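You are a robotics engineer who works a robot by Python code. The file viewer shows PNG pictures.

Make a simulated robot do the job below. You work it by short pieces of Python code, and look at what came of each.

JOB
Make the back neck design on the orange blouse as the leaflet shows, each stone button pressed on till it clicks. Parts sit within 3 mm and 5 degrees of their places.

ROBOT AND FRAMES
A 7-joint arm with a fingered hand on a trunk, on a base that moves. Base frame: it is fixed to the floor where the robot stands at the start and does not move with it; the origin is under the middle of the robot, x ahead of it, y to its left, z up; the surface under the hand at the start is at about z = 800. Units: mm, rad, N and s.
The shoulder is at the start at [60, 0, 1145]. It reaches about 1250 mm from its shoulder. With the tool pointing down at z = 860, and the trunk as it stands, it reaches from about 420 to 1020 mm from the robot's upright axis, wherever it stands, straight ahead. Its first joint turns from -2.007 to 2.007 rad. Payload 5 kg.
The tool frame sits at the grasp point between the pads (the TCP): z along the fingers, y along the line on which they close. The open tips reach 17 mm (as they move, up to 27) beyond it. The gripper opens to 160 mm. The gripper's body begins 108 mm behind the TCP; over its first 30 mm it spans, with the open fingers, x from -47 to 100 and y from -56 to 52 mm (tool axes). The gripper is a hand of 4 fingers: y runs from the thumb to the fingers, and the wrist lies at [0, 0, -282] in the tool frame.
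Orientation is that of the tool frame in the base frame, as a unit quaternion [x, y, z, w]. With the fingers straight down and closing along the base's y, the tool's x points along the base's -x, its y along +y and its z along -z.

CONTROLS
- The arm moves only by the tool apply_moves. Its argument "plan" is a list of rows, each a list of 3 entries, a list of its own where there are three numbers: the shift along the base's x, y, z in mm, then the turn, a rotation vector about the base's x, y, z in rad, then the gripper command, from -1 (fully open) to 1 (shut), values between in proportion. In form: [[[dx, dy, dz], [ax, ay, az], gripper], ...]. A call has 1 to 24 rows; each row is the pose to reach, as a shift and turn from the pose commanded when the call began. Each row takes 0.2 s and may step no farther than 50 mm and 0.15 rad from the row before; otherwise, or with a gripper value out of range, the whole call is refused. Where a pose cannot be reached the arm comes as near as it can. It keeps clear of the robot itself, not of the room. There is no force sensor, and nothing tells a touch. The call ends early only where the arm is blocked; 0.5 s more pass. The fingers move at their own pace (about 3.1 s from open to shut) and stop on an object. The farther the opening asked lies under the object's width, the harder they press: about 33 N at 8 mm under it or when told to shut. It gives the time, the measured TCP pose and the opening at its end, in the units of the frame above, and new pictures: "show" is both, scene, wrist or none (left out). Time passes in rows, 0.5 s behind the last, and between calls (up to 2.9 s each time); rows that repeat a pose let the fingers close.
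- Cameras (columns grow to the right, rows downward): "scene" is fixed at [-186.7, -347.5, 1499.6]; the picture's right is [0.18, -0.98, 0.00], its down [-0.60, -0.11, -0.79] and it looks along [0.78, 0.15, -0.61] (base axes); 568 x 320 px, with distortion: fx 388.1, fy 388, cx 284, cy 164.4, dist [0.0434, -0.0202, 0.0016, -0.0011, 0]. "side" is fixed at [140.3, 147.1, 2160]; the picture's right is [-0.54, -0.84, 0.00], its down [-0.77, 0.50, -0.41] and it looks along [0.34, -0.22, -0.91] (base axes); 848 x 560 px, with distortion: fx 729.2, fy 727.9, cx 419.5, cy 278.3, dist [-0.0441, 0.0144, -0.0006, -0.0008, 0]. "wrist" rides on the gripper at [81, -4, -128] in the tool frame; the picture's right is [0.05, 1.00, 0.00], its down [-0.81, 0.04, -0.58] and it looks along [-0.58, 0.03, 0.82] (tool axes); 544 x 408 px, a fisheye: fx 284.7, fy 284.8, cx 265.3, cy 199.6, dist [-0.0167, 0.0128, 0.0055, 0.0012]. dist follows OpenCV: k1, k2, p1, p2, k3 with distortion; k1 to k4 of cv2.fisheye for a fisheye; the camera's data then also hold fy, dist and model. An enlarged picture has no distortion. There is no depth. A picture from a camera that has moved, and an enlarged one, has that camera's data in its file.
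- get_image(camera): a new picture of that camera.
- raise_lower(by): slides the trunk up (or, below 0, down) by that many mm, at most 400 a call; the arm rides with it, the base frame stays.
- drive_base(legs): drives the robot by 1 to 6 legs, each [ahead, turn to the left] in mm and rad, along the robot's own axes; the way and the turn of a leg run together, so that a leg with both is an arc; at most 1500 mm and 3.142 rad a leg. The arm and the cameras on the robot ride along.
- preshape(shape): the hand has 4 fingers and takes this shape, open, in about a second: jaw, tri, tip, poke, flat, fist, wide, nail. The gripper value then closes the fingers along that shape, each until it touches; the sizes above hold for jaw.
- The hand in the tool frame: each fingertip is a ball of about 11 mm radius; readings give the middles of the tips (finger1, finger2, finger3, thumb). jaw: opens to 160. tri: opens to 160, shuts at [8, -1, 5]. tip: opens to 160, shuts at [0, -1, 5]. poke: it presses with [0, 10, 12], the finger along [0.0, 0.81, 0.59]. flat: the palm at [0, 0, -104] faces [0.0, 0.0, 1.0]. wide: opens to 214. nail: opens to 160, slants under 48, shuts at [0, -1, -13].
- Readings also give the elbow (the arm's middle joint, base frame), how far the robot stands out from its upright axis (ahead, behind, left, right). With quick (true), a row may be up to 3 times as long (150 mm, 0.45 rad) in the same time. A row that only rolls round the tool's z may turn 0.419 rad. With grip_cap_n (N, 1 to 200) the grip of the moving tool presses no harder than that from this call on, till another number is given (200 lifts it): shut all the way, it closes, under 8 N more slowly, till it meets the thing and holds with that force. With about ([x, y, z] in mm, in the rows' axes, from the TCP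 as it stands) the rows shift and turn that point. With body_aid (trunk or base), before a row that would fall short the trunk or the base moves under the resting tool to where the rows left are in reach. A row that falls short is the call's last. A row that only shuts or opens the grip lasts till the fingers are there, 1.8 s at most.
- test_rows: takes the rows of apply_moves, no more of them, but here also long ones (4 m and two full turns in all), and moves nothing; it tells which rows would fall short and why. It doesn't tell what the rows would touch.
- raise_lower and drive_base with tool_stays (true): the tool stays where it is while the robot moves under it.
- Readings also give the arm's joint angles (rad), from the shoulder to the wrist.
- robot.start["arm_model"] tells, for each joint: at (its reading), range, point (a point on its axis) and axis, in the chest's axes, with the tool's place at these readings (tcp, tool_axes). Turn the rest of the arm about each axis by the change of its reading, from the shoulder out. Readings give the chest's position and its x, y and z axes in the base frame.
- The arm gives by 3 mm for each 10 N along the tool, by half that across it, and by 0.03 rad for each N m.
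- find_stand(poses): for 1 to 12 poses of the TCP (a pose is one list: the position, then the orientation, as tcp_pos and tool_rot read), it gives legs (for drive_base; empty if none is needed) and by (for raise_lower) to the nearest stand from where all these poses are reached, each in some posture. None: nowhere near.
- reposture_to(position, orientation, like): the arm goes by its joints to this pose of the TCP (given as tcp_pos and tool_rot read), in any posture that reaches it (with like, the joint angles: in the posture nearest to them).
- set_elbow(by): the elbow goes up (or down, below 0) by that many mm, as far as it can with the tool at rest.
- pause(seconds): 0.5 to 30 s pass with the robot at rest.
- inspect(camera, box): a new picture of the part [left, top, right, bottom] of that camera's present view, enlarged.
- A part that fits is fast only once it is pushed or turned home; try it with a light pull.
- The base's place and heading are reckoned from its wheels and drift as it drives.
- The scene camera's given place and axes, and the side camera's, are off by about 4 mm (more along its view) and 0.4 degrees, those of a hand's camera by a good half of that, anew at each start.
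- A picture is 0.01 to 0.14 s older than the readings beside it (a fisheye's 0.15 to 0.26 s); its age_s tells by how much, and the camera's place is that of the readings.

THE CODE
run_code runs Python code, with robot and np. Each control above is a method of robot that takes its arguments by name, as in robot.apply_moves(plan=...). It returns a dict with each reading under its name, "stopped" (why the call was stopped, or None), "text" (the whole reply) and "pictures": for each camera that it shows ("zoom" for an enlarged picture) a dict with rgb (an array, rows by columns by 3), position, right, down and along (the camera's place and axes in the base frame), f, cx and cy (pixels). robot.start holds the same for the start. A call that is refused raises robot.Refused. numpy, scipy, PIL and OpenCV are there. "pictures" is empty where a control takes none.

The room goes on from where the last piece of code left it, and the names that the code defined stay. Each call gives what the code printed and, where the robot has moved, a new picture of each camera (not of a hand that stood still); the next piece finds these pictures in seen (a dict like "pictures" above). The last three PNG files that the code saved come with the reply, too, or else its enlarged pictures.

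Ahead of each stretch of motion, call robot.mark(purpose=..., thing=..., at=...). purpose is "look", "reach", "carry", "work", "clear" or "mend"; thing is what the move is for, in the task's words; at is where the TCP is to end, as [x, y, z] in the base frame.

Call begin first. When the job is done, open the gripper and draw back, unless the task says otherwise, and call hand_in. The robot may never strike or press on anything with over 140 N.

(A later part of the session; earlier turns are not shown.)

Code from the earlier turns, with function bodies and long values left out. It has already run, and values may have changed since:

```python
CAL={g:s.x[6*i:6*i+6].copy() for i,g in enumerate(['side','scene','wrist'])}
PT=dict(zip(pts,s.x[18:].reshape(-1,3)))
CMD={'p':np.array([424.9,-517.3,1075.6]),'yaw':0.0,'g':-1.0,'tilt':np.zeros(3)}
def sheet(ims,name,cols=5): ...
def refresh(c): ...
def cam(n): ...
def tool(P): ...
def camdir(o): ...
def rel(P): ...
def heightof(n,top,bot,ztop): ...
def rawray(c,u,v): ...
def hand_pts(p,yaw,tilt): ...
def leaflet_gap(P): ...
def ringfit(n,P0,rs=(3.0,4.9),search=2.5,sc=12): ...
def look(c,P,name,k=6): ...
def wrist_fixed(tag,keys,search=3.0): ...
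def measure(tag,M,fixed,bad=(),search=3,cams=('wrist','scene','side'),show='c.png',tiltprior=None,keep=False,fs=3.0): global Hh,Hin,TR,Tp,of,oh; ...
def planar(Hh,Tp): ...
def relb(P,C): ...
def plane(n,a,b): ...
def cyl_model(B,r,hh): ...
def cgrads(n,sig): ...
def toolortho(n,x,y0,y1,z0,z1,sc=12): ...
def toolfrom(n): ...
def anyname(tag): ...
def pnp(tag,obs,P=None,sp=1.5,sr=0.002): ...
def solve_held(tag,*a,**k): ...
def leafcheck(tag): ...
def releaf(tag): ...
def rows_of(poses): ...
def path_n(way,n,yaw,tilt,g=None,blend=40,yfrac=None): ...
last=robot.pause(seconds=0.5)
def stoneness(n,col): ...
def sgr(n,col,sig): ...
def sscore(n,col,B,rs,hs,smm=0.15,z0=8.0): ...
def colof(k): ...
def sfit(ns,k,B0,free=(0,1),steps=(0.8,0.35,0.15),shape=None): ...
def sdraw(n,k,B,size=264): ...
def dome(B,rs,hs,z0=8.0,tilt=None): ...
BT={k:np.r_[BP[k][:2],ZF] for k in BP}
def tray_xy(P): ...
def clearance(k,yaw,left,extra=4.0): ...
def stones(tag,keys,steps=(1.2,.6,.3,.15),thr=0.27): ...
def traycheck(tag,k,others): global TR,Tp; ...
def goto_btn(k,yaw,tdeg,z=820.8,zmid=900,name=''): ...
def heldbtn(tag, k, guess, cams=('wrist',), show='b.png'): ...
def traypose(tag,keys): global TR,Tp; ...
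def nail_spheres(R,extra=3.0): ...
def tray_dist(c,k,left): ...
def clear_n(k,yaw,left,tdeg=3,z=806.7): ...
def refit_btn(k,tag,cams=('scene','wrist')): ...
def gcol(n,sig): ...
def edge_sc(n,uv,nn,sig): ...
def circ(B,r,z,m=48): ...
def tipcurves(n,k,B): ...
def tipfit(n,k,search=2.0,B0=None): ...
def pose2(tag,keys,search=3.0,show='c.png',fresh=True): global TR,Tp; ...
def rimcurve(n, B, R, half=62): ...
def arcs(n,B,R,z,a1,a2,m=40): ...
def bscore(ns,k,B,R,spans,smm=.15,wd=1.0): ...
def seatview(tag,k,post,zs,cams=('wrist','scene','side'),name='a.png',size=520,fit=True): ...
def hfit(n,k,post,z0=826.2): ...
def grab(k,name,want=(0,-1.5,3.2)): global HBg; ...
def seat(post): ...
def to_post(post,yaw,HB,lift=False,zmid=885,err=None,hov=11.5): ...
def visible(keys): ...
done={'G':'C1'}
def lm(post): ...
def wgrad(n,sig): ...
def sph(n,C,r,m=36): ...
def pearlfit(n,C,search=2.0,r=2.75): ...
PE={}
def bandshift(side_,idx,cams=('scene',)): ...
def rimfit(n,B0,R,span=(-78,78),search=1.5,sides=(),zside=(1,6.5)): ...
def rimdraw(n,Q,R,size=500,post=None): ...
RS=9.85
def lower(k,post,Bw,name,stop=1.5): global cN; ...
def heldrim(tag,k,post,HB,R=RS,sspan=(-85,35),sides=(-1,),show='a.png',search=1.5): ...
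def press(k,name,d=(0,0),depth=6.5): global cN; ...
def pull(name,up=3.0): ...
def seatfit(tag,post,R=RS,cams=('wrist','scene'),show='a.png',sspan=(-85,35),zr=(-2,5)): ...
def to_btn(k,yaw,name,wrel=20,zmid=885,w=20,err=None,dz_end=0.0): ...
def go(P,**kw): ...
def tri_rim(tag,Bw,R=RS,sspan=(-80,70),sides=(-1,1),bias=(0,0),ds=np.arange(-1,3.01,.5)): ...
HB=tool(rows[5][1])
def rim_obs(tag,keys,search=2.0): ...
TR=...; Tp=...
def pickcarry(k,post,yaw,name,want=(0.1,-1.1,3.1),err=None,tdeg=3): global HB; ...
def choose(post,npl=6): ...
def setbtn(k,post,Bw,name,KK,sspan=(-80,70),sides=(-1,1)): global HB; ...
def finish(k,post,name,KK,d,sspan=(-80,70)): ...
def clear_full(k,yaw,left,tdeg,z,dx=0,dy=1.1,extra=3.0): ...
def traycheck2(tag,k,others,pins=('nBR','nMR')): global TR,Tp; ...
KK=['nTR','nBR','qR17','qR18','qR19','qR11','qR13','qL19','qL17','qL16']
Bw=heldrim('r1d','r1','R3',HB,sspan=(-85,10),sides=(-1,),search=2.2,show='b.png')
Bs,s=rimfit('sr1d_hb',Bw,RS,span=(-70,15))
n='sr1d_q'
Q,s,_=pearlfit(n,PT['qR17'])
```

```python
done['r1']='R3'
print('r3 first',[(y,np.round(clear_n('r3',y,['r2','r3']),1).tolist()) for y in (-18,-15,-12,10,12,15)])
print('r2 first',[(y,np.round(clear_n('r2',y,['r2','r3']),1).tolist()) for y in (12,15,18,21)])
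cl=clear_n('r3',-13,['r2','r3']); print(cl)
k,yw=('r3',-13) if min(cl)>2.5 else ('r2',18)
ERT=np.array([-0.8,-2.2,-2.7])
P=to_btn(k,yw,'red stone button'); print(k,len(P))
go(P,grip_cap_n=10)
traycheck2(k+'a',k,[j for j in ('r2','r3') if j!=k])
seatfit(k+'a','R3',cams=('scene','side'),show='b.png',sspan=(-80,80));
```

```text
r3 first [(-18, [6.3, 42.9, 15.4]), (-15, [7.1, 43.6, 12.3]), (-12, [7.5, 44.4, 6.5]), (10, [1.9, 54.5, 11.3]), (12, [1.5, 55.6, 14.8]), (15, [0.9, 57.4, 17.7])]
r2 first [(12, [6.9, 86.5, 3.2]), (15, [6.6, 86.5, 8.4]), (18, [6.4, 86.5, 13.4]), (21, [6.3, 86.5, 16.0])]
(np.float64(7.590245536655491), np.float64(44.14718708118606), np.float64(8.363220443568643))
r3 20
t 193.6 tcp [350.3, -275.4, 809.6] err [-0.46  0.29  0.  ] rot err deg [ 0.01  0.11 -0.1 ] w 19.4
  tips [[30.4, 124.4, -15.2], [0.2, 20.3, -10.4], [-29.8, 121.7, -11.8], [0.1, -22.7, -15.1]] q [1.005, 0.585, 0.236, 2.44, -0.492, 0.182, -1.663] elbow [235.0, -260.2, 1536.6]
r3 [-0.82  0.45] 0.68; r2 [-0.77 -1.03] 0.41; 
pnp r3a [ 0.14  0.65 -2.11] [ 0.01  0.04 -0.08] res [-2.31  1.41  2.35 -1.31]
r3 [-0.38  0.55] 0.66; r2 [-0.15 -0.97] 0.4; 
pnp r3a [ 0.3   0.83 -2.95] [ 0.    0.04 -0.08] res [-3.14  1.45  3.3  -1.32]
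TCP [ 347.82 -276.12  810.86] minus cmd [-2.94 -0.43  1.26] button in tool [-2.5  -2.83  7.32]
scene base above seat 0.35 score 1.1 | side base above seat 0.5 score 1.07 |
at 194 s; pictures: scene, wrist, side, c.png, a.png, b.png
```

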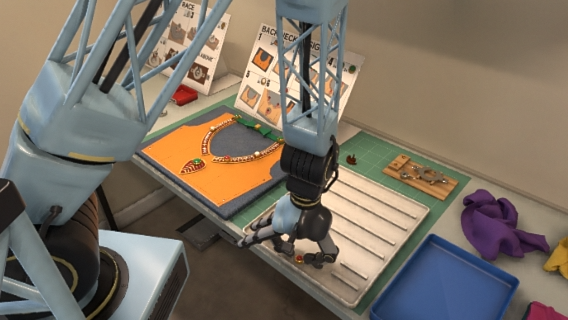

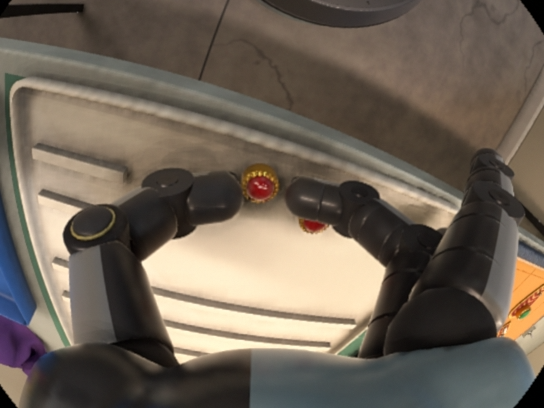

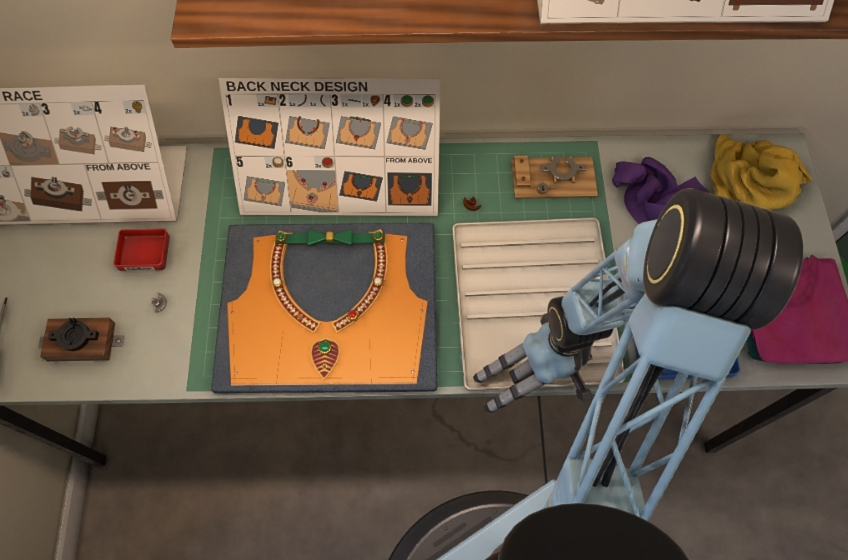

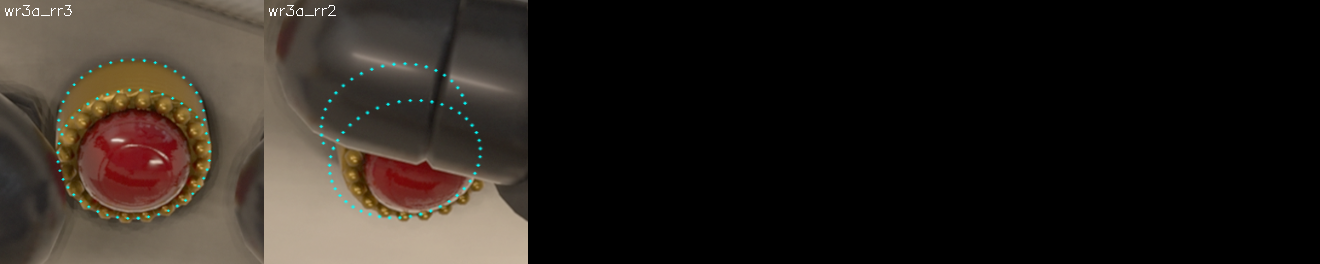

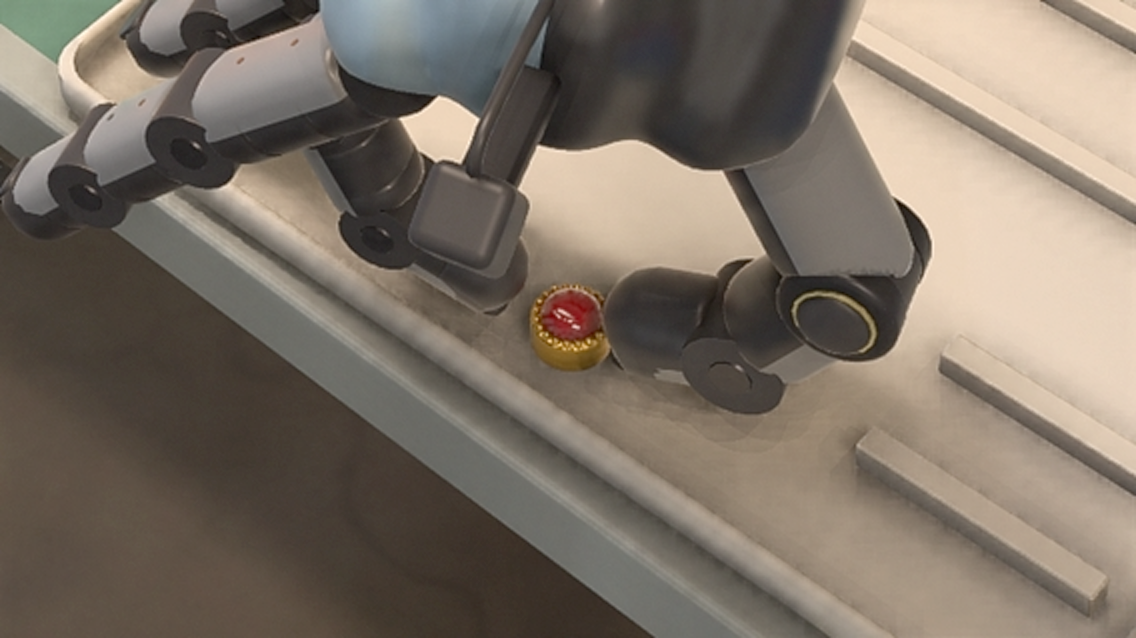

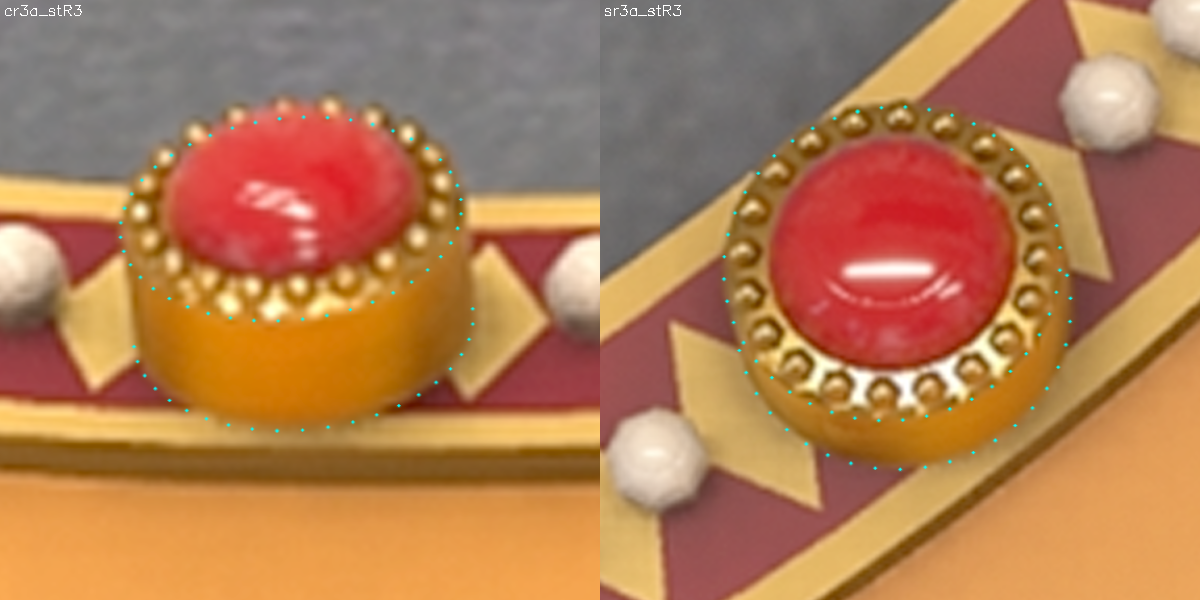

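```python
def single(tag,k,ez=-2.4):
    global Tp,TR
    CAL.pop('w'+tag,None); n='w%s_r%s'%(tag,k); look('wrist',BT[k]+[0,0,5],n,5)
    B,s=rimfit(n,BT[k],RS,span=(-70,70),search=3); T0,TR=toolfrom(n); o,_=cam(n)
    zt=CMD['p'][2]+ez; d=(B-o)/-(B-o)[2]; B2=B+d*(zt-T0[2])      # same ray, height of the hand taken from the command
    Tp=BT[k]-(B2-T0); print('score',round(s,2),'TCP-cmd',Tp-CMD['p'],'button in tool',tool(BT[k]))
single('r3a','r3')
assert abs(tool(BT['r3'])[0])<1.5
pickcarry('r3','C2',-25,'red stone button',want=(-0.1,-1.1,3.5),err=np.array([-1.7,-0.9,-2.3]))
refresh('wrist'); refresh('scene'); refresh('side')
print(visible(lm('C2')+list(PE)))
KK=[k for k in visible(['nBL','nBR','nML','nMR','bL3','qL19','qL17','qR19','qR17','qL16','qR16'])]; pose2('r3d',KK)
Bw=heldrim('r3d','r3','C2',HB,sspan=(-85,10),sides=(-1,),search=2.2)
rows=tri_rim('r3d',Bw,ds=np.arange(-1,2.01,.5),sspan=(-85,10),sides=(-1,))
```

```text
score 0.67 TCP-cmd [-0.68 -1.37 -2.4 ] button in tool [-0.08 -2.23  3.69]
corr [-0.28 -1.09 -0.25]
t 195.0 tcp [352.2, -276.2, 807.8] err [ 1.72  0.58 -1.55] rot err deg [0.13 0.1  0.02] w 11.6
  tips [[29.2, 115.2, -6.8], [0.4, 14.7, -11.8], [-29.6, 117.3, -7.8], [-0.1, -20.3, -14.0]] q [1.007, 0.585, 0.236, 2.438, -0.492, 0.183, -1.665] elbow [235.0, -260.2, 1536.6]
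20 leaflet [289. 282. 281. 281. 281.]
t 199.1 tcp [586.9, 72.5, 845.2] err [-0.41 -0.12  1.75] rot err deg [-0.01 -0.27 -0.08] w 11.4
  tips [[29.7, 109.8, -4.3], [-0.6, 15.8, -11.5], [-29.9, 110.5, -5.2], [-0.1, -20.3, -14.0]] q [0.096, 0.602, 0.246, 2.176, -0.272, 0.358, -0.771] elbow [377.4, -22.4, 1535.4]
['bL3', 'nMR', 'nBR', 'qL09', 'qL10', 'qL11', 'qL12', 'qL13', 'qL14', 'qL15', 'qL16', 'qL17', 'qL18', 'qL19', 'qR17', 'qR18', 'qR19']
nBR [0.03 0.92] 4.15; nMR [-0.43  1.27] 4.23; bL3 [ 0.1  -0.08] 0.94; qL19 [-0.37  0.17] 0.24; qL17 [-0.52 -0.04] 0.23; qR19 [-0.49  0.32] 0.25; qR17 [-0.49  0.59] 0.23; qL16 [-0.52 -0.04] 0.22; 
pnp r3d [ 0.07  0.15 -0.31] [ 0.01 -0.05 -0.12] res [ 0.19  0.28 -0.34 -0.13 -0.09 -1.81 -0.1   0.41  0.71  0.58  0.1   0.51 -0.66  0.61  0.42  0.64]
nBR [-0.03  0.02] 4.08; nMR [0.04 0.03] 4.11; bL3 [ 0.33 -0.09] 0.94; qL19 [-0.14  0.1 ] 0.24; qL17 [-0.29 -0.11] 0.23; qR19 [-0.17  0.07] 0.25; qR17 [-0.11  0.25] 0.23; qL16 [-0.29 -0.02] 0.22; 
pnp r3d [ 0.06  0.14 -0.32] [ 0.01 -0.05 -0.12] res [ 0.18  0.24 -0.31 -0.09 -0.12 -1.79 -0.16  0.47  0.8   0.57  0.09  0.51 -0.63  0.56  0.4   0.62]
TCP [584.88  71.75 841.98] minus cmd [-2.43 -0.88 -1.47]
in tool [ 0.02 -1.44  3.78] from seat: wrist [-0.74 -0.45 12.33] 1.32 | scene [-3.14 -2.85 12.33] 0.9
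-1.0 [ 0.5  -1.42  2.78] 1.324 scene-wrist [-1.35 -1.15] 0.83
-0.5 [ 0.28 -1.43  3.28] 1.326 scene-wrist [-2.7 -2.7] 0.89
0.0 [ 0.05 -1.43  3.78] 1.316 scene-wrist [-2.45 -2.55] 0.9
0.5 [-0.17 -1.43  4.28] 1.304 scene-wrist [-2.08 -2.15] 0.9
1.0 [-0.43 -1.45  4.78] 1.291 scene-wrist [-1.73 -1.75] 0.9
1.5 [-0.65 -1.45  5.28] 1.277 scene-wrist [-1.35 -1.35] 0.9
2.0 [-0.88 -1.45  5.78] 1.262 scene-wrist [-0.95 -0.92] 0.9
at 199 s; pictures: scene, wrist, side, c.png, a.png
```

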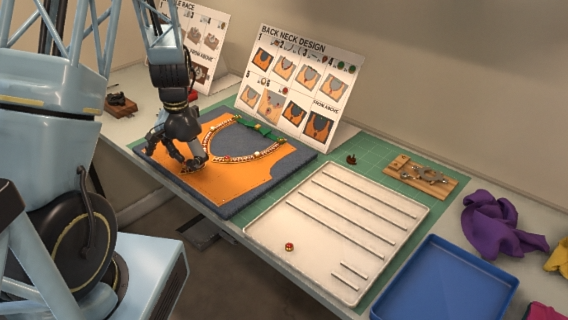

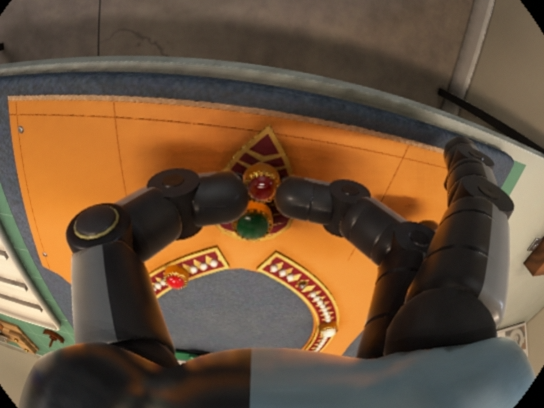

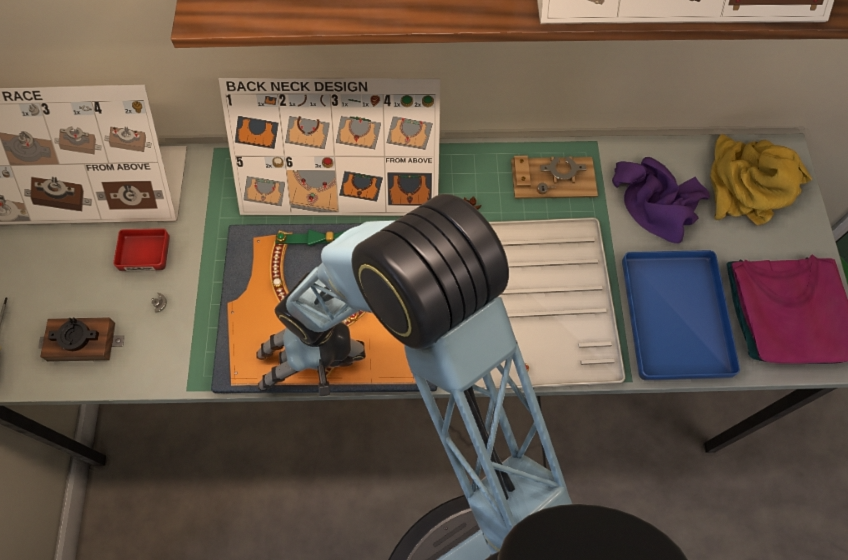

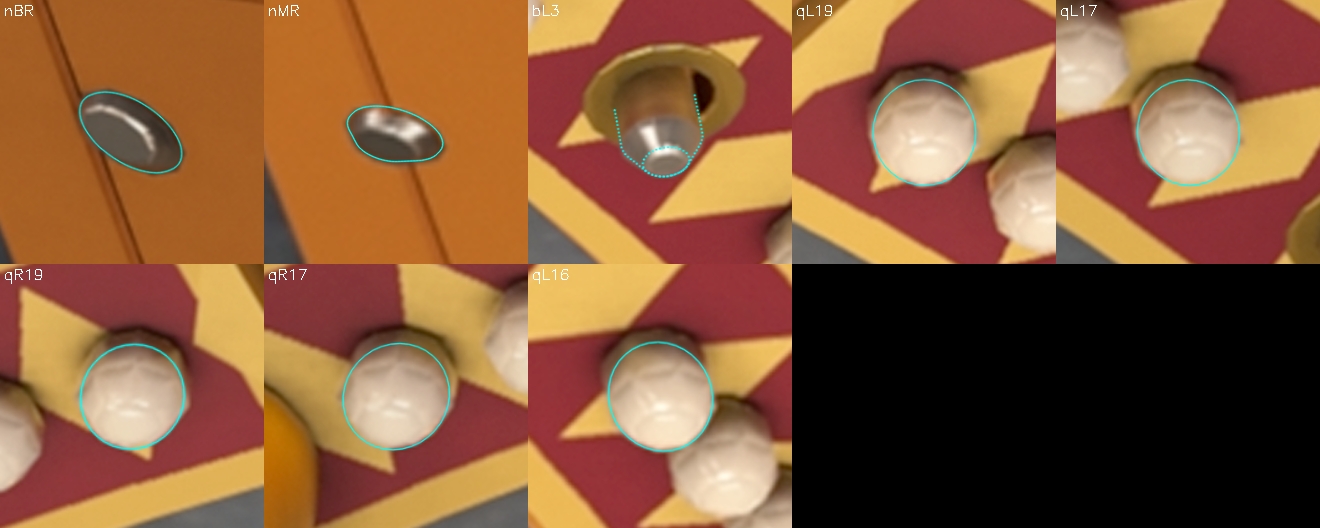

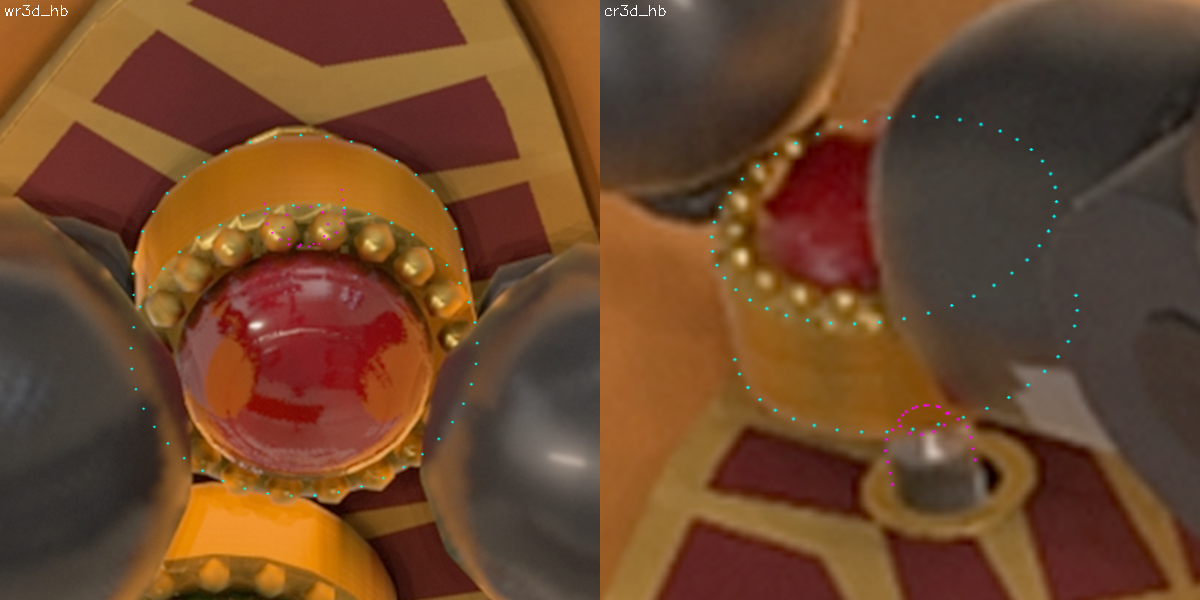

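```python
setbtn('r3','C2',Bw,'red stone button',KK,sspan=(-85,10),sides=(-1,))
```

```text
corr [0.74 0.45 0.  ] drop 12.327247110378266
t 200.6 tcp [587.6, 73.8, 831.4] err [-0.45  0.72 -1.22] rot err deg [-0.03 -0.38 -0.08] w 11.6
  tips [[29.7, 109.8, -4.3], [-0.6, 15.8, -11.5], [-29.9, 110.5, -5.2], [-0.1, -20.3, -14.0]] q [0.086, 0.625, 0.234, 2.173, -0.279, 0.337, -0.766] elbow [381.7, -16.8, 1528.0]
in tool [-0.01 -1.26  3.79] from seat: wrist [0.29 0.06 1.11] 1.11 | scene [-0.66 -0.34  1.11] 0.88
off [0.29 0.06] slip 0.18 give -0.39
t 201.9 tcp [588.0, 72.9, 828.7] err [ 0.15 -0.14  4.36] rot err deg [-0.15 -0.36  0.03] w 15.3
  tips [[29.7, 109.8, -4.3], [0.0, 15.8, -13.1], [-29.9, 110.5, -5.2], [-0.4, -19.3, -15.7]] q [0.082, 0.628, 0.229, 2.173, -0.283, 0.332, -0.763] elbow [388.4, -13.9, 1522.9]
wrist base above seat 0.75 score 0.89 | scene base above seat 0.25 score 0.88 | 
pressed: TCP-cmd [-2.44 -1.24  4.13] seat in tool [-0.01 -0.93  2.62]
t 203.0 tcp [587.4, 72.2, 831.3] err [-0.45 -0.84 -3.04] rot err deg [-0.01 -0.27 -0.19] w 11.6
  tips [[29.7, 109.8, -4.3], [0.2, 15.5, -10.7], [-29.9, 110.5, -5.2], [0.0, -19.7, -14.9]] q [0.086, 0.623, 0.234, 2.173, -0.279, 0.339, -0.764] elbow [383.7, -14.2, 1526.0]
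wrist base above seat 0.6 score 0.89 | scene base above seat 0.25 score 0.87 | 
pulled: TCP-cmd [-1.85 -0.99 -3.38] seat in tool [ 0.43 -1.54  5.08]
at 203 s; pictures: scene, wrist, side, b.png, c.png, a.png
```

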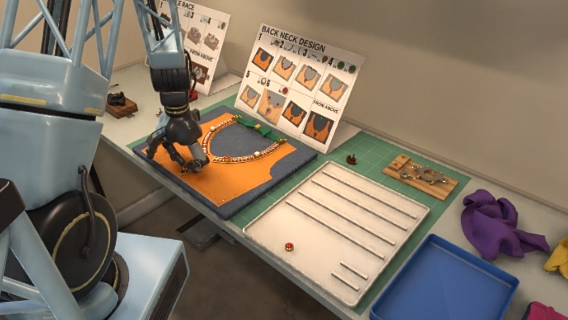

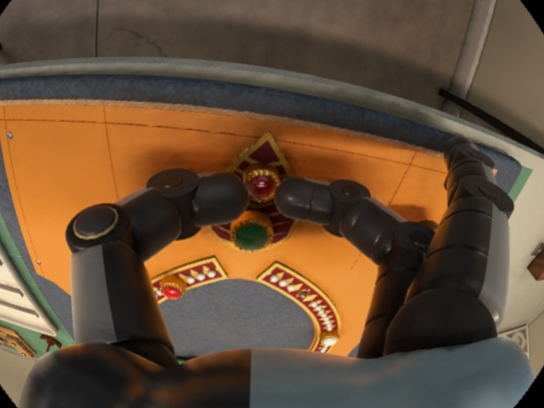

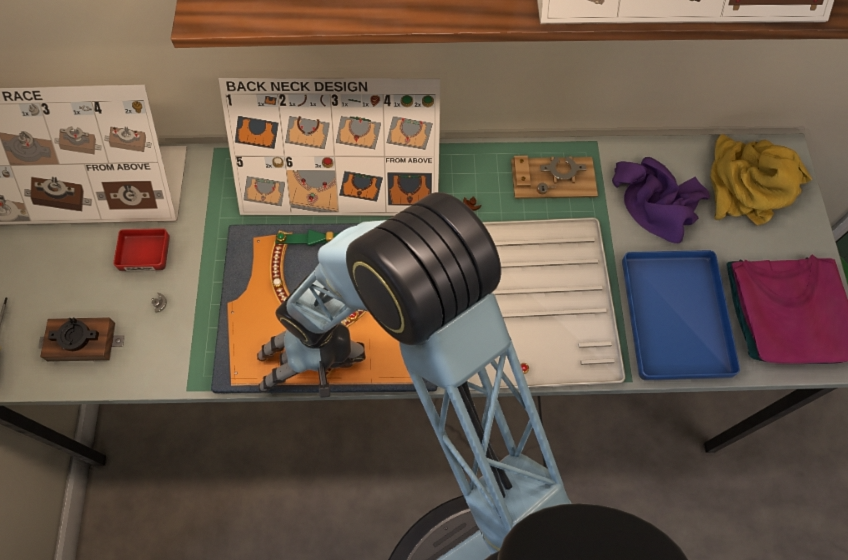

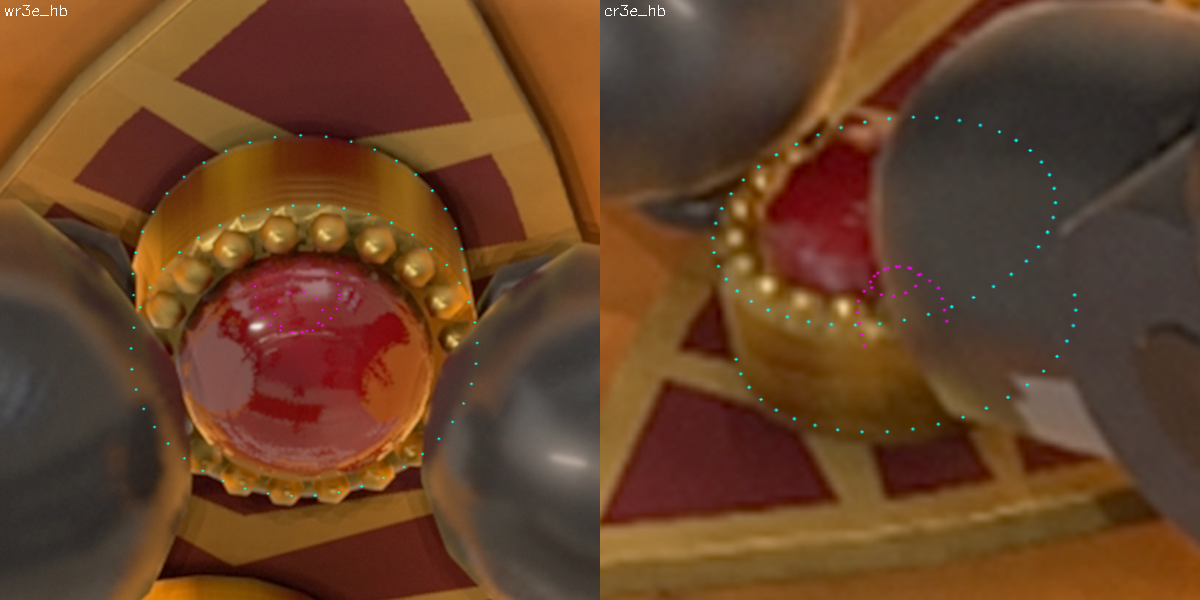

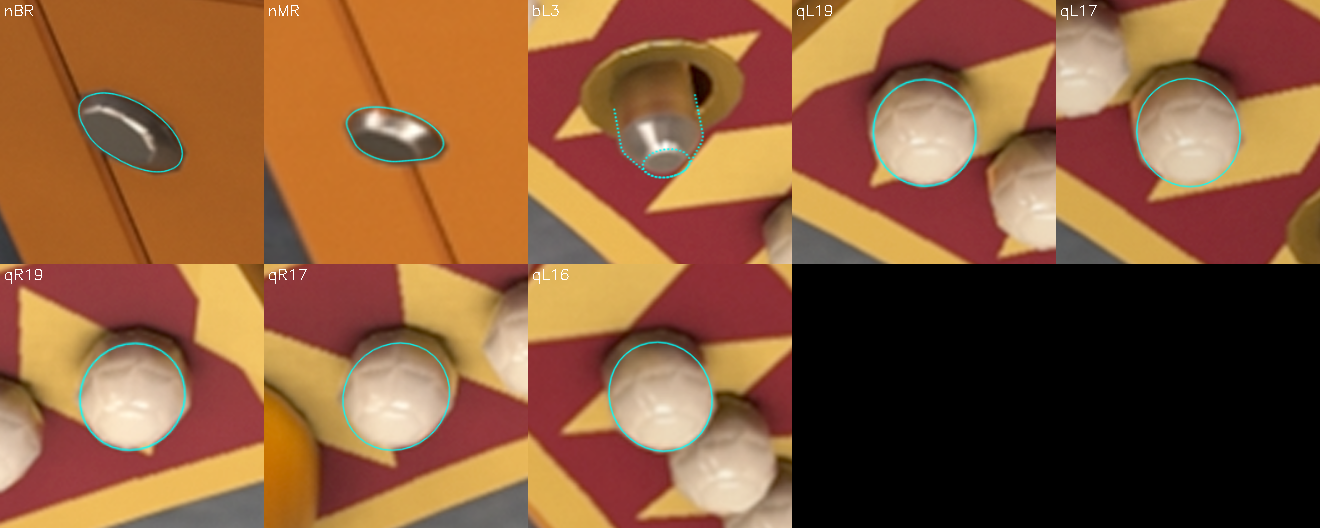

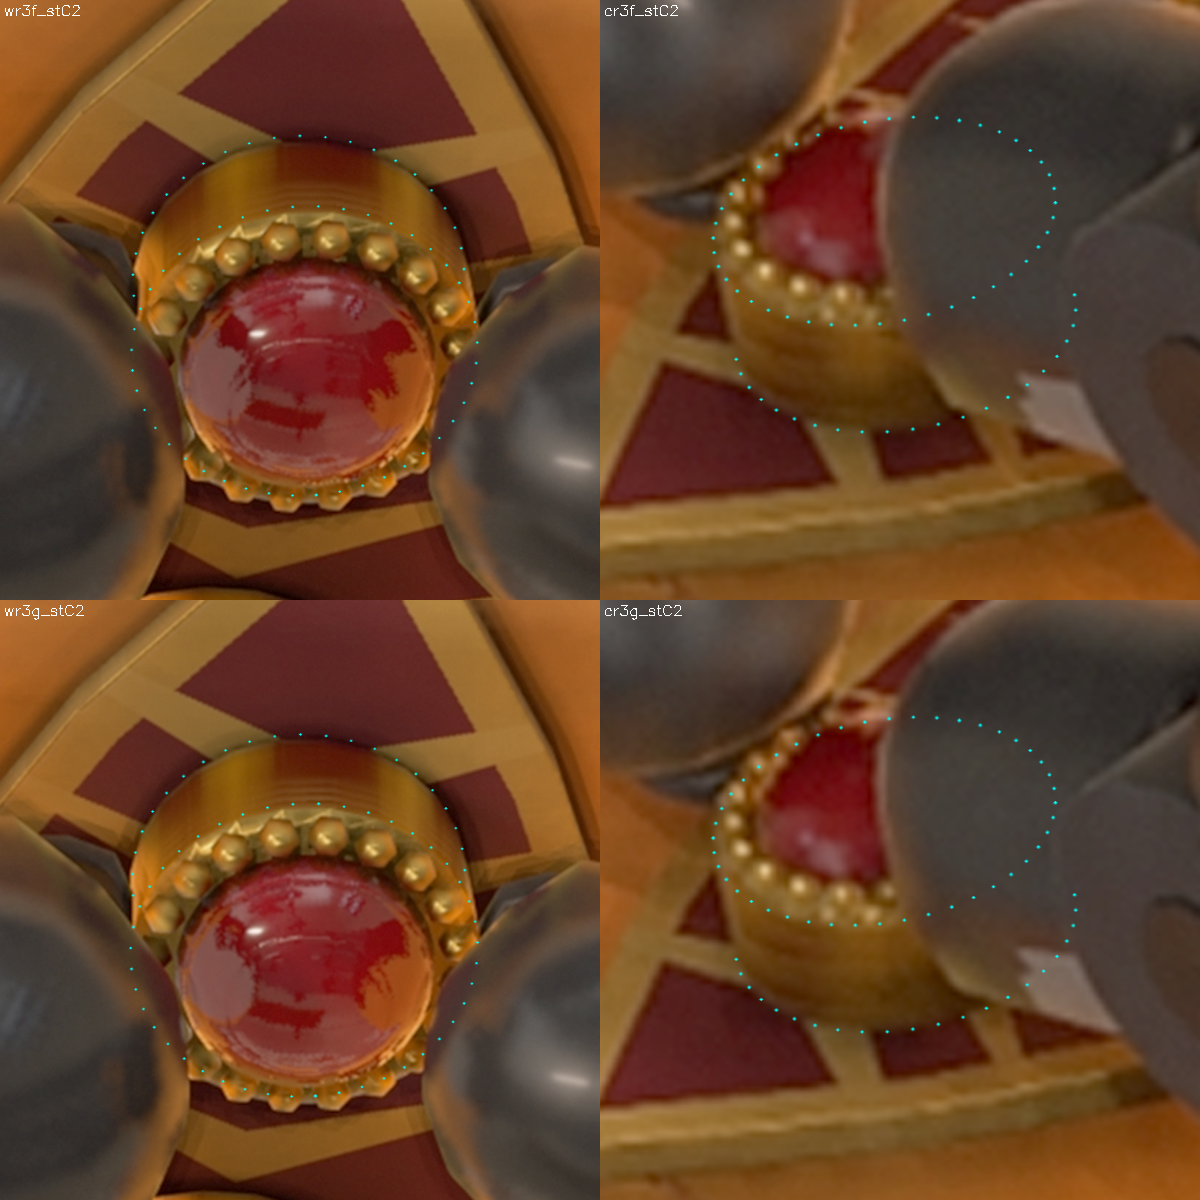

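```python
done['r3']='C2'
refresh('scene'); n='cnow_rr2'; look('scene',BT['r2']+[0,0,5],n,8); B,s=rimfit(n,BT['r2'],RS,span=(-75,75),search=3); print((B-BT['r2'])[:2],round(s,2))
assert np.linalg.norm(B-BT['r2'])<1
ERT=np.array([-0.7,-2.0,-2.5])
P=to_btn('r2',18,'red stone button'); print(len(P))
go(P,grip_cap_n=10)
traycheck2('r2a','r2',[],pins=('nBR','nMR'))
single('r2a','r2')
seatfit('r2a','C2',cams=('scene','side'),show='b.png',sspan=(-80,80));
```

```text
[ 0.1  -0.07] 1.12
20
t 208.0 tcp [379.1, -248.8, 806.7] err [-0.53 -0.53 -2.7 ] rot err deg [ 0.03 -0.11 -0.28] w 19.6
  tips [[29.3, 122.2, -11.7], [-0.2, 20.2, -11.2], [-30.2, 123.9, -14.7], [0.4, -22.6, -14.3]] q [0.97, 0.604, 0.318, 2.423, -0.691, 0.236, -1.902] elbow [251.4, -253.7, 1532.5]
r2 [1.32 1.83] 0.64; 
pnp r2a [-1.19 -1.48 -0.11] [ 0.02 -0.02 -0.  ] res [-0.1  -0.12]
r2 [-0.05 -0.03] 0.64; 
pnp r2a [-1.16 -1.42 -0.11] [ 0.02 -0.02 -0.  ] res [-0.1  -0.11]
TCP [ 377.67 -250.07  807.38] minus cmd [-1.97 -1.8  -2.02] button in tool [-1.14 -1.98  3.88]
score 0.65 TCP-cmd [-1.84 -1.79 -2.4 ] button in tool [-1.02 -1.94  3.51]
scene base above seat 0.4 score 1.14 | side base above seat 0.1 score 1.24 |
at 208 s; pictures: scene, wrist, side, c.png, a.png, b.png
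```

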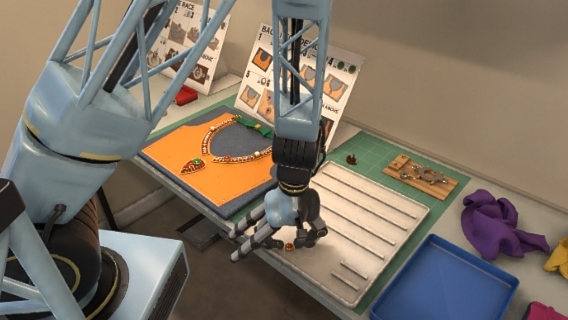

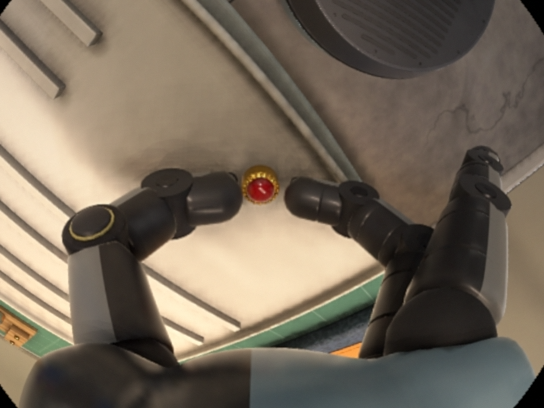

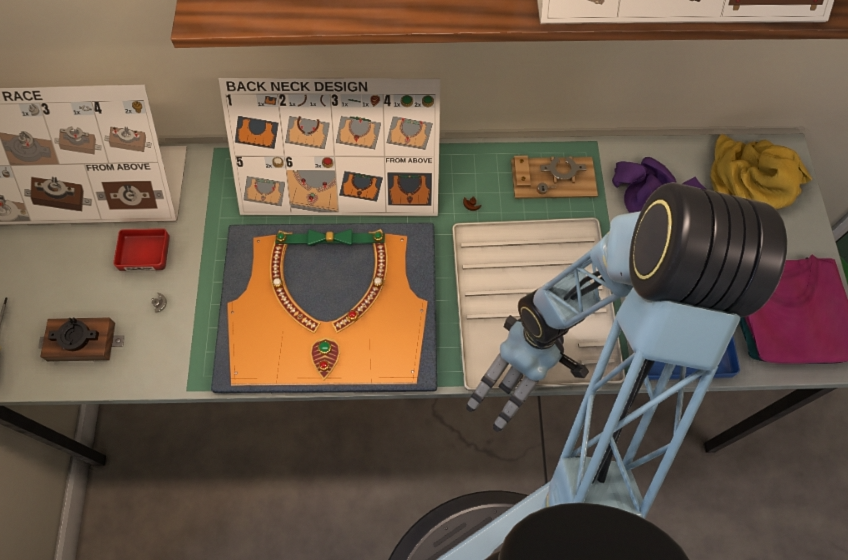

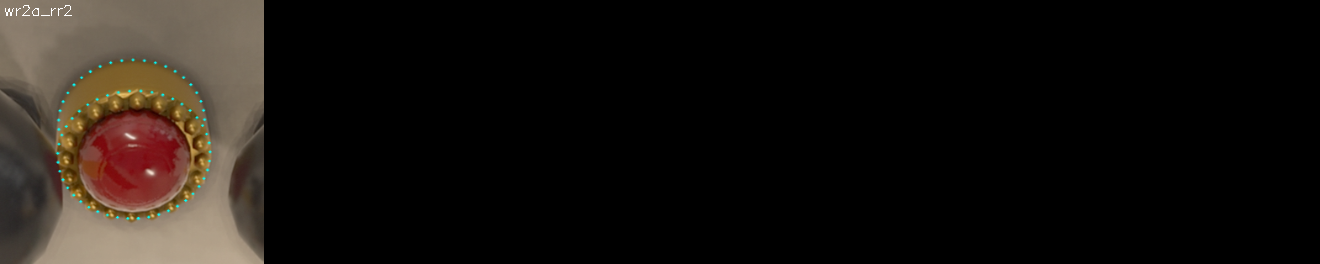

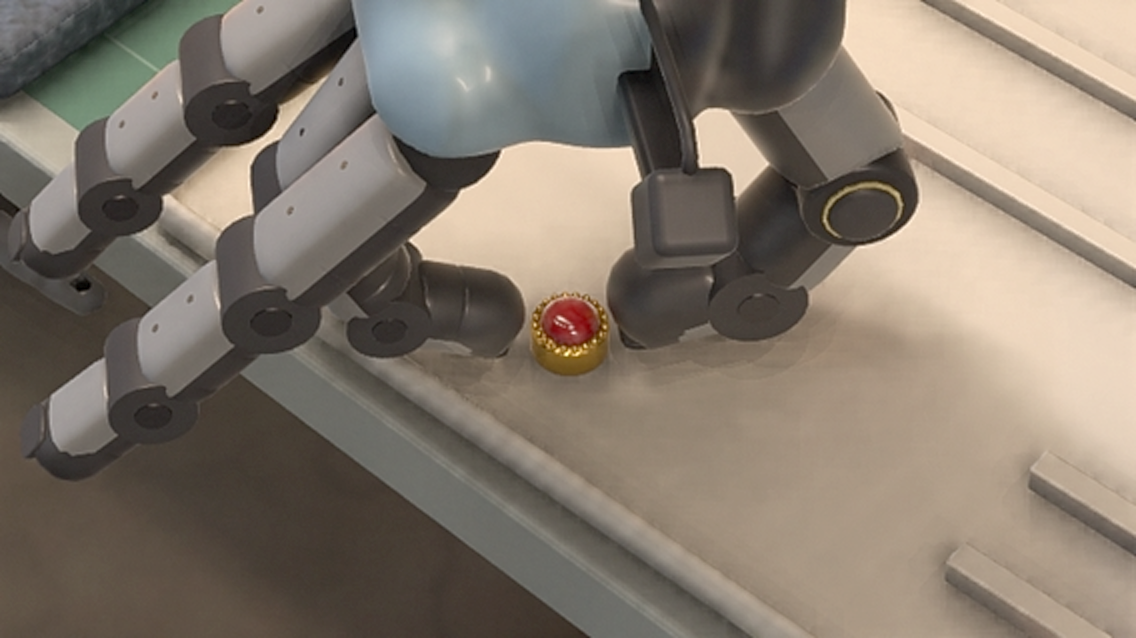

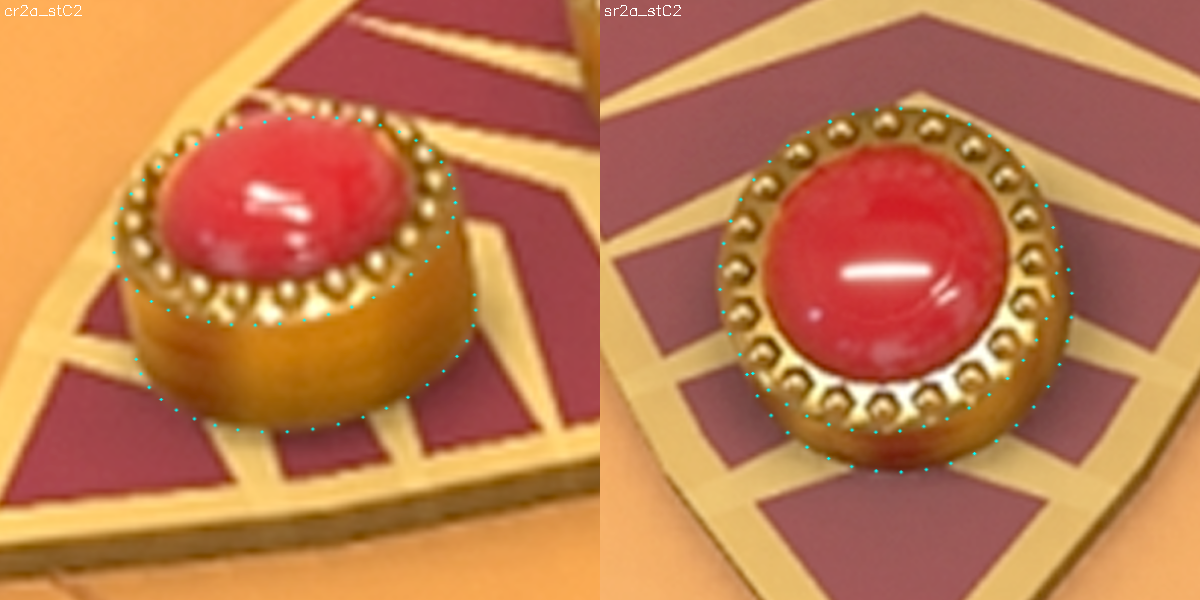

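```python
pickcarry('r2','L3',16,'red stone button',want=(-0.1,-1.2,3.4),err=np.array([-2.5,-1.0,-2.3]))
refresh('wrist'); refresh('scene'); refresh('side')
print(visible(lm('L3')+list(PE)))
KK=visible(['nBL','nML','nTL','nMR','qL19','qL18','qL17','qR19','qR17','qR15','qL10','qL12'])[:10]; pose2('r2d',KK)
Bw=heldrim('r2d','r2','L3',HB,sspan=(-80,70),sides=(-1,1),search=2.2)
rows=tri_rim('r2d',Bw,ds=np.arange(-1,2.01,.5))
```

```text
corr [ 1.1  -0.41 -0.14]
t 209.5 tcp [380.8, -248.6, 808.2] err [ 0.07  0.09 -1.06] rot err deg [ 0.03 -0.11 -0.28] w 12.1
  tips [[29.7, 113.3, -4.2], [-0.2, 16.3, -11.2], [-30.1, 113.1, -6.7], [-0.4, -19.7, -14.3]] q [0.97, 0.606, 0.319, 2.419, -0.689, 0.237, -1.904] elbow [250.8, -255.1, 1530.5]
21 leaflet [172. 163. 162. 162. 162.]
t 213.8 tcp [703.6, 61.3, 842.3] err [ 2.49 -0.9  -1.15] rot err deg [ 0.13 -0.06  0.1 ] w 11.7
  tips [[29.5, 110.2, -4.1], [-0.2, 16.3, -11.2], [-30.1, 111.1, -3.9], [-0.4, -19.7, -14.3]] q [0.297, 0.791, 0.489, 1.848, -0.496, 0.637, -1.375] elbow [432.6, -90.5, 1469.0]
['nTL', 'nML', 'qL00', 'qL01', 'qL02', 'qL03', 'qL04', 'qL05', 'qL06', 'qL07', 'qL08', 'qL09', 'qL10', 'qL11', 'qL12', 'qL13', 'qL17', 'qL18', 'qL19', 'qR09', 'qR10', 'qR11', 'qR12', 'qR13', 'qR14', 'qR15', 'qR16', 'qR17', 'qR18', 'qR19']
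nML [1.84 0.66] 4.61; nTL [2.03 0.39] 4.56; qL19 [1.43 0.26] 0.24; qL18 [1.49 0.29] 0.23; qL17 [1.28 0.14] 0.23; qR19 [1.52 0.38] 0.25; qR17 [1.52 0.47] 0.24; qR15 [1.46 0.41] 0.24; qL10 [1.49 0.38] 0.23; qL12 [1.64 0.41] 0.2; 
pnp r2d [ 0.26 -0.98 -0.81] [ 0.1  -0.03 -0.01] res [-0.11 -0.36  0.05 -0.02  0.2   0.25  0.17 -0.    0.47  0.94 -0.1  -0.27 -0.42 -0.4   0.05  0.01 -0.16  0.3  -0.08 -0.23]
nML [0.07 0.07] 4.68; nTL [ 0.02 -0.01] 4.52; qL19 [-0.05 -0.05] 0.24; qL18 [ 0.01 -0.02] 0.23; qL17 [-0.23 -0.23] 0.23; qR19 [0.07 0.07] 0.24; qR17 [0.04 0.1 ] 0.24; qR15 [-0.02 -0.02] 0.24; qL10 [-0.11  0.01] 0.23; qL12 [0.07 0.04] 0.2; 
pnp r2d [ 0.25 -0.98 -0.8 ] [ 0.1  -0.03 -0.01] res [-0.13 -0.36  0.05 -0.02  0.16  0.24  0.12 -0.02  0.6   1.08 -0.2  -0.45 -0.38 -0.38  0.09  0.08 -0.15  0.31 -0.05 -0.23]
TCP [699.87  60.82 841.83] minus cmd [-1.24 -1.39 -1.62]
in tool [ 0.95 -1.33  3.78] from seat: wrist [ 0.63 -0.91 12.18] 1.23 | scene [ 0.05 -1.31 12.18] 0.96
-1.0 [ 1.4  -1.31  2.79] 1.243 scene-wrist [-1.52 -0.92] 0.95
-0.5 [ 1.13 -1.32  3.29] 1.241 scene-wrist [-1.08 -0.67] 0.96
0.0 [ 0.89 -1.32  3.79] 1.233 scene-wrist [-0.67 -0.5 ] 0.96
0.5 [ 0.64 -1.3   4.29] 1.221 scene-wrist [-0.17 -0.27] 0.96
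1.0 [ 0.4  -1.3   4.79] 1.205 scene-wrist [ 0.27 -0.05] 0.96
1.5 [ 0.15 -1.31  5.29] 1.185 scene-wrist [0.73 0.18] 0.96
2.0 [-0.11 -1.32  5.79] 1.165 scene-wrist [1.15 0.38] 0.96
at 214 s; pictures: scene, wrist, side, c.png, a.png
```

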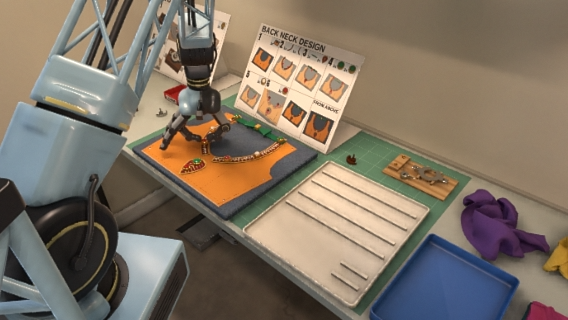

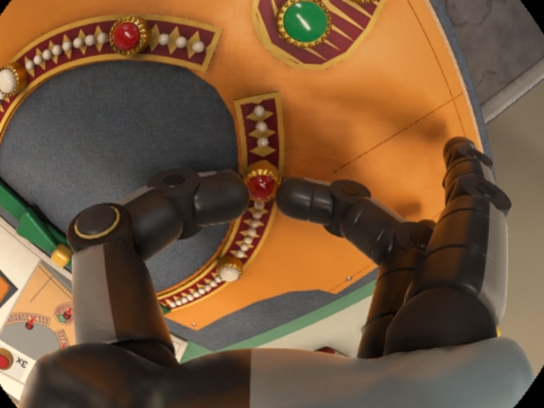

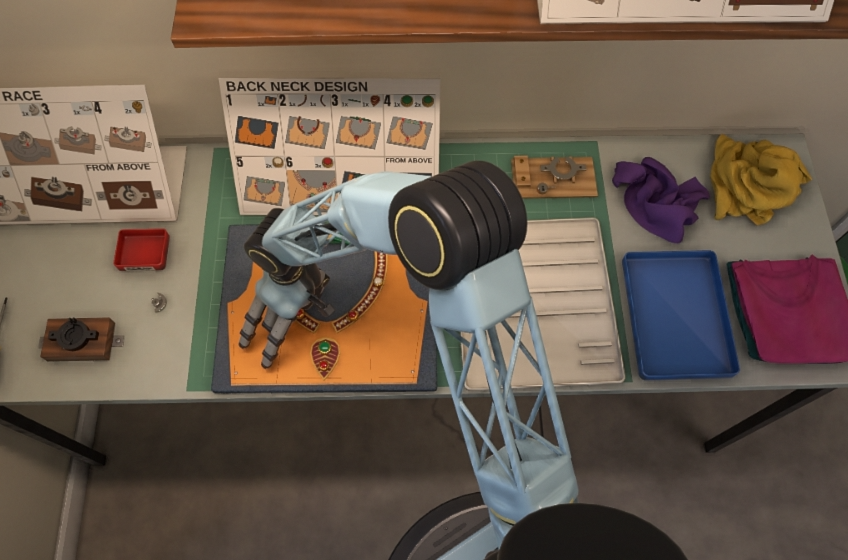

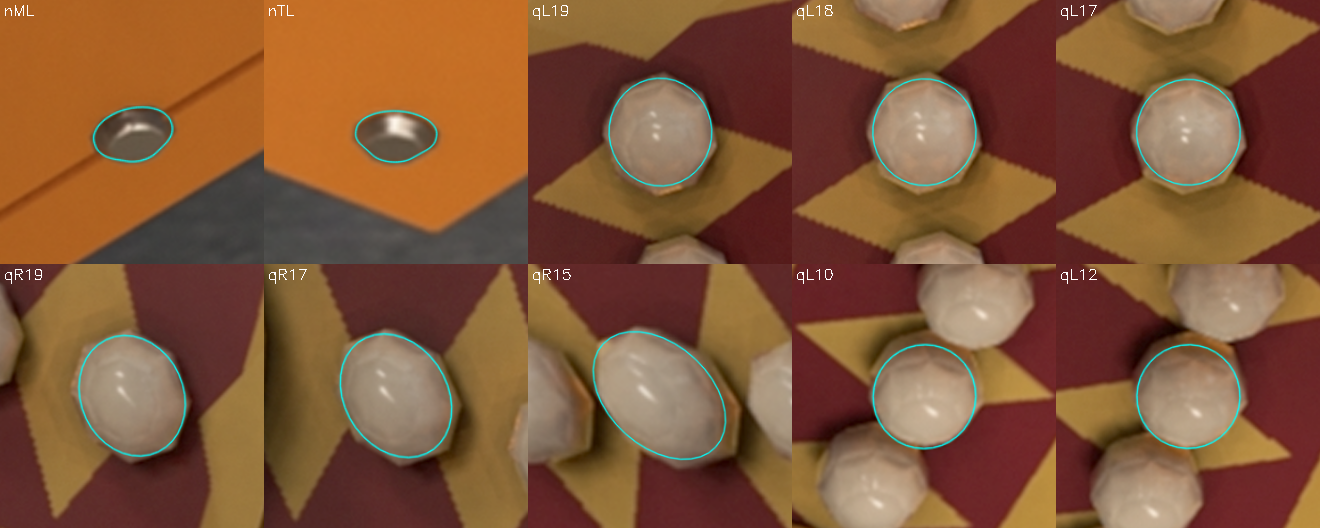

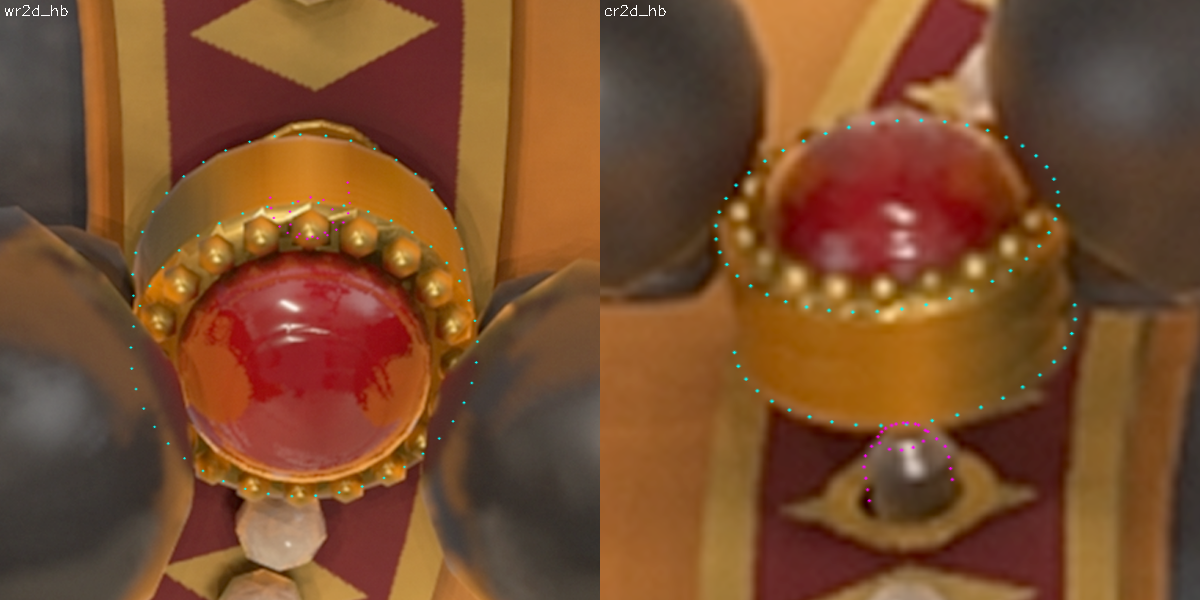

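```python
setbtn('r2','L3',rows[3][1],'red stone button',KK)
```

```text
corr [-0.9   0.78  0.  ] drop 11.684108054220815
t 215.3 tcp [701.3, 61.8, 831.8] err [ 1.09 -1.18 -1.46] rot err deg [ 0.15 -0.17  0.09] w 11.7
  tips [[29.5, 110.2, -4.1], [-0.2, 16.3, -11.2], [-30.1, 111.1, -3.9], [-0.4, -19.7, -14.3]] q [0.288, 0.803, 0.478, 1.852, -0.504, 0.62, -1.368] elbow [434.3, -90.3, 1463.4]
in tool [ 0.37 -1.35  4.28] from seat: wrist [-0.51  0.15  1.54] 1.26 | scene [-0.93 -0.05  1.54] 0.86
off [-0.51  0.15] slip 0.28 give 0.04
t 216.6 tcp [702.3, 62.3, 829.6] err [ 1.73 -0.58  5.12] rot err deg [ 0.02 -0.07  0.1 ] w 14.9
  tips [[29.5, 110.2, -4.1], [0.7, 16.7, -13.4], [-30.1, 111.1, -3.9], [0.4, -20.1, -14.5]] q [0.284, 0.81, 0.473, 1.848, -0.508, 0.614, -1.365] elbow [436.7, -89.6, 1463.3]
wrist base above seat 0.65 score 1.0 | scene base above seat 0.15 score 0.97 | 
pressed: TCP-cmd [-1.59 -1.22  3.88] seat in tool [ 0.68 -1.27  2.5 ]
t 217.8 tcp [700.8, 62.4, 832.6] err [ 0.23 -0.48 -1.88] rot err deg [0.12 0.06 0.1 ] w 10.7
  tips [[29.5, 110.2, -4.1], [-0.2, 14.9, -11.6], [-30.1, 111.1, -3.9], [-0.1, -19.4, -13.9]] q [0.288, 0.803, 0.478, 1.85, -0.504, 0.621, -1.368] elbow [437.0, -93.8, 1465.2]
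wrist base above seat 0.75 score 0.99 | scene base above seat 0.15 score 0.96 | 
pulled: TCP-cmd [-1.72 -1.02 -2.82] seat in tool [ 0.6  -1.67  5.77]
at 218 s; pictures: scene, wrist, side, b.png, c.png, a.png
```

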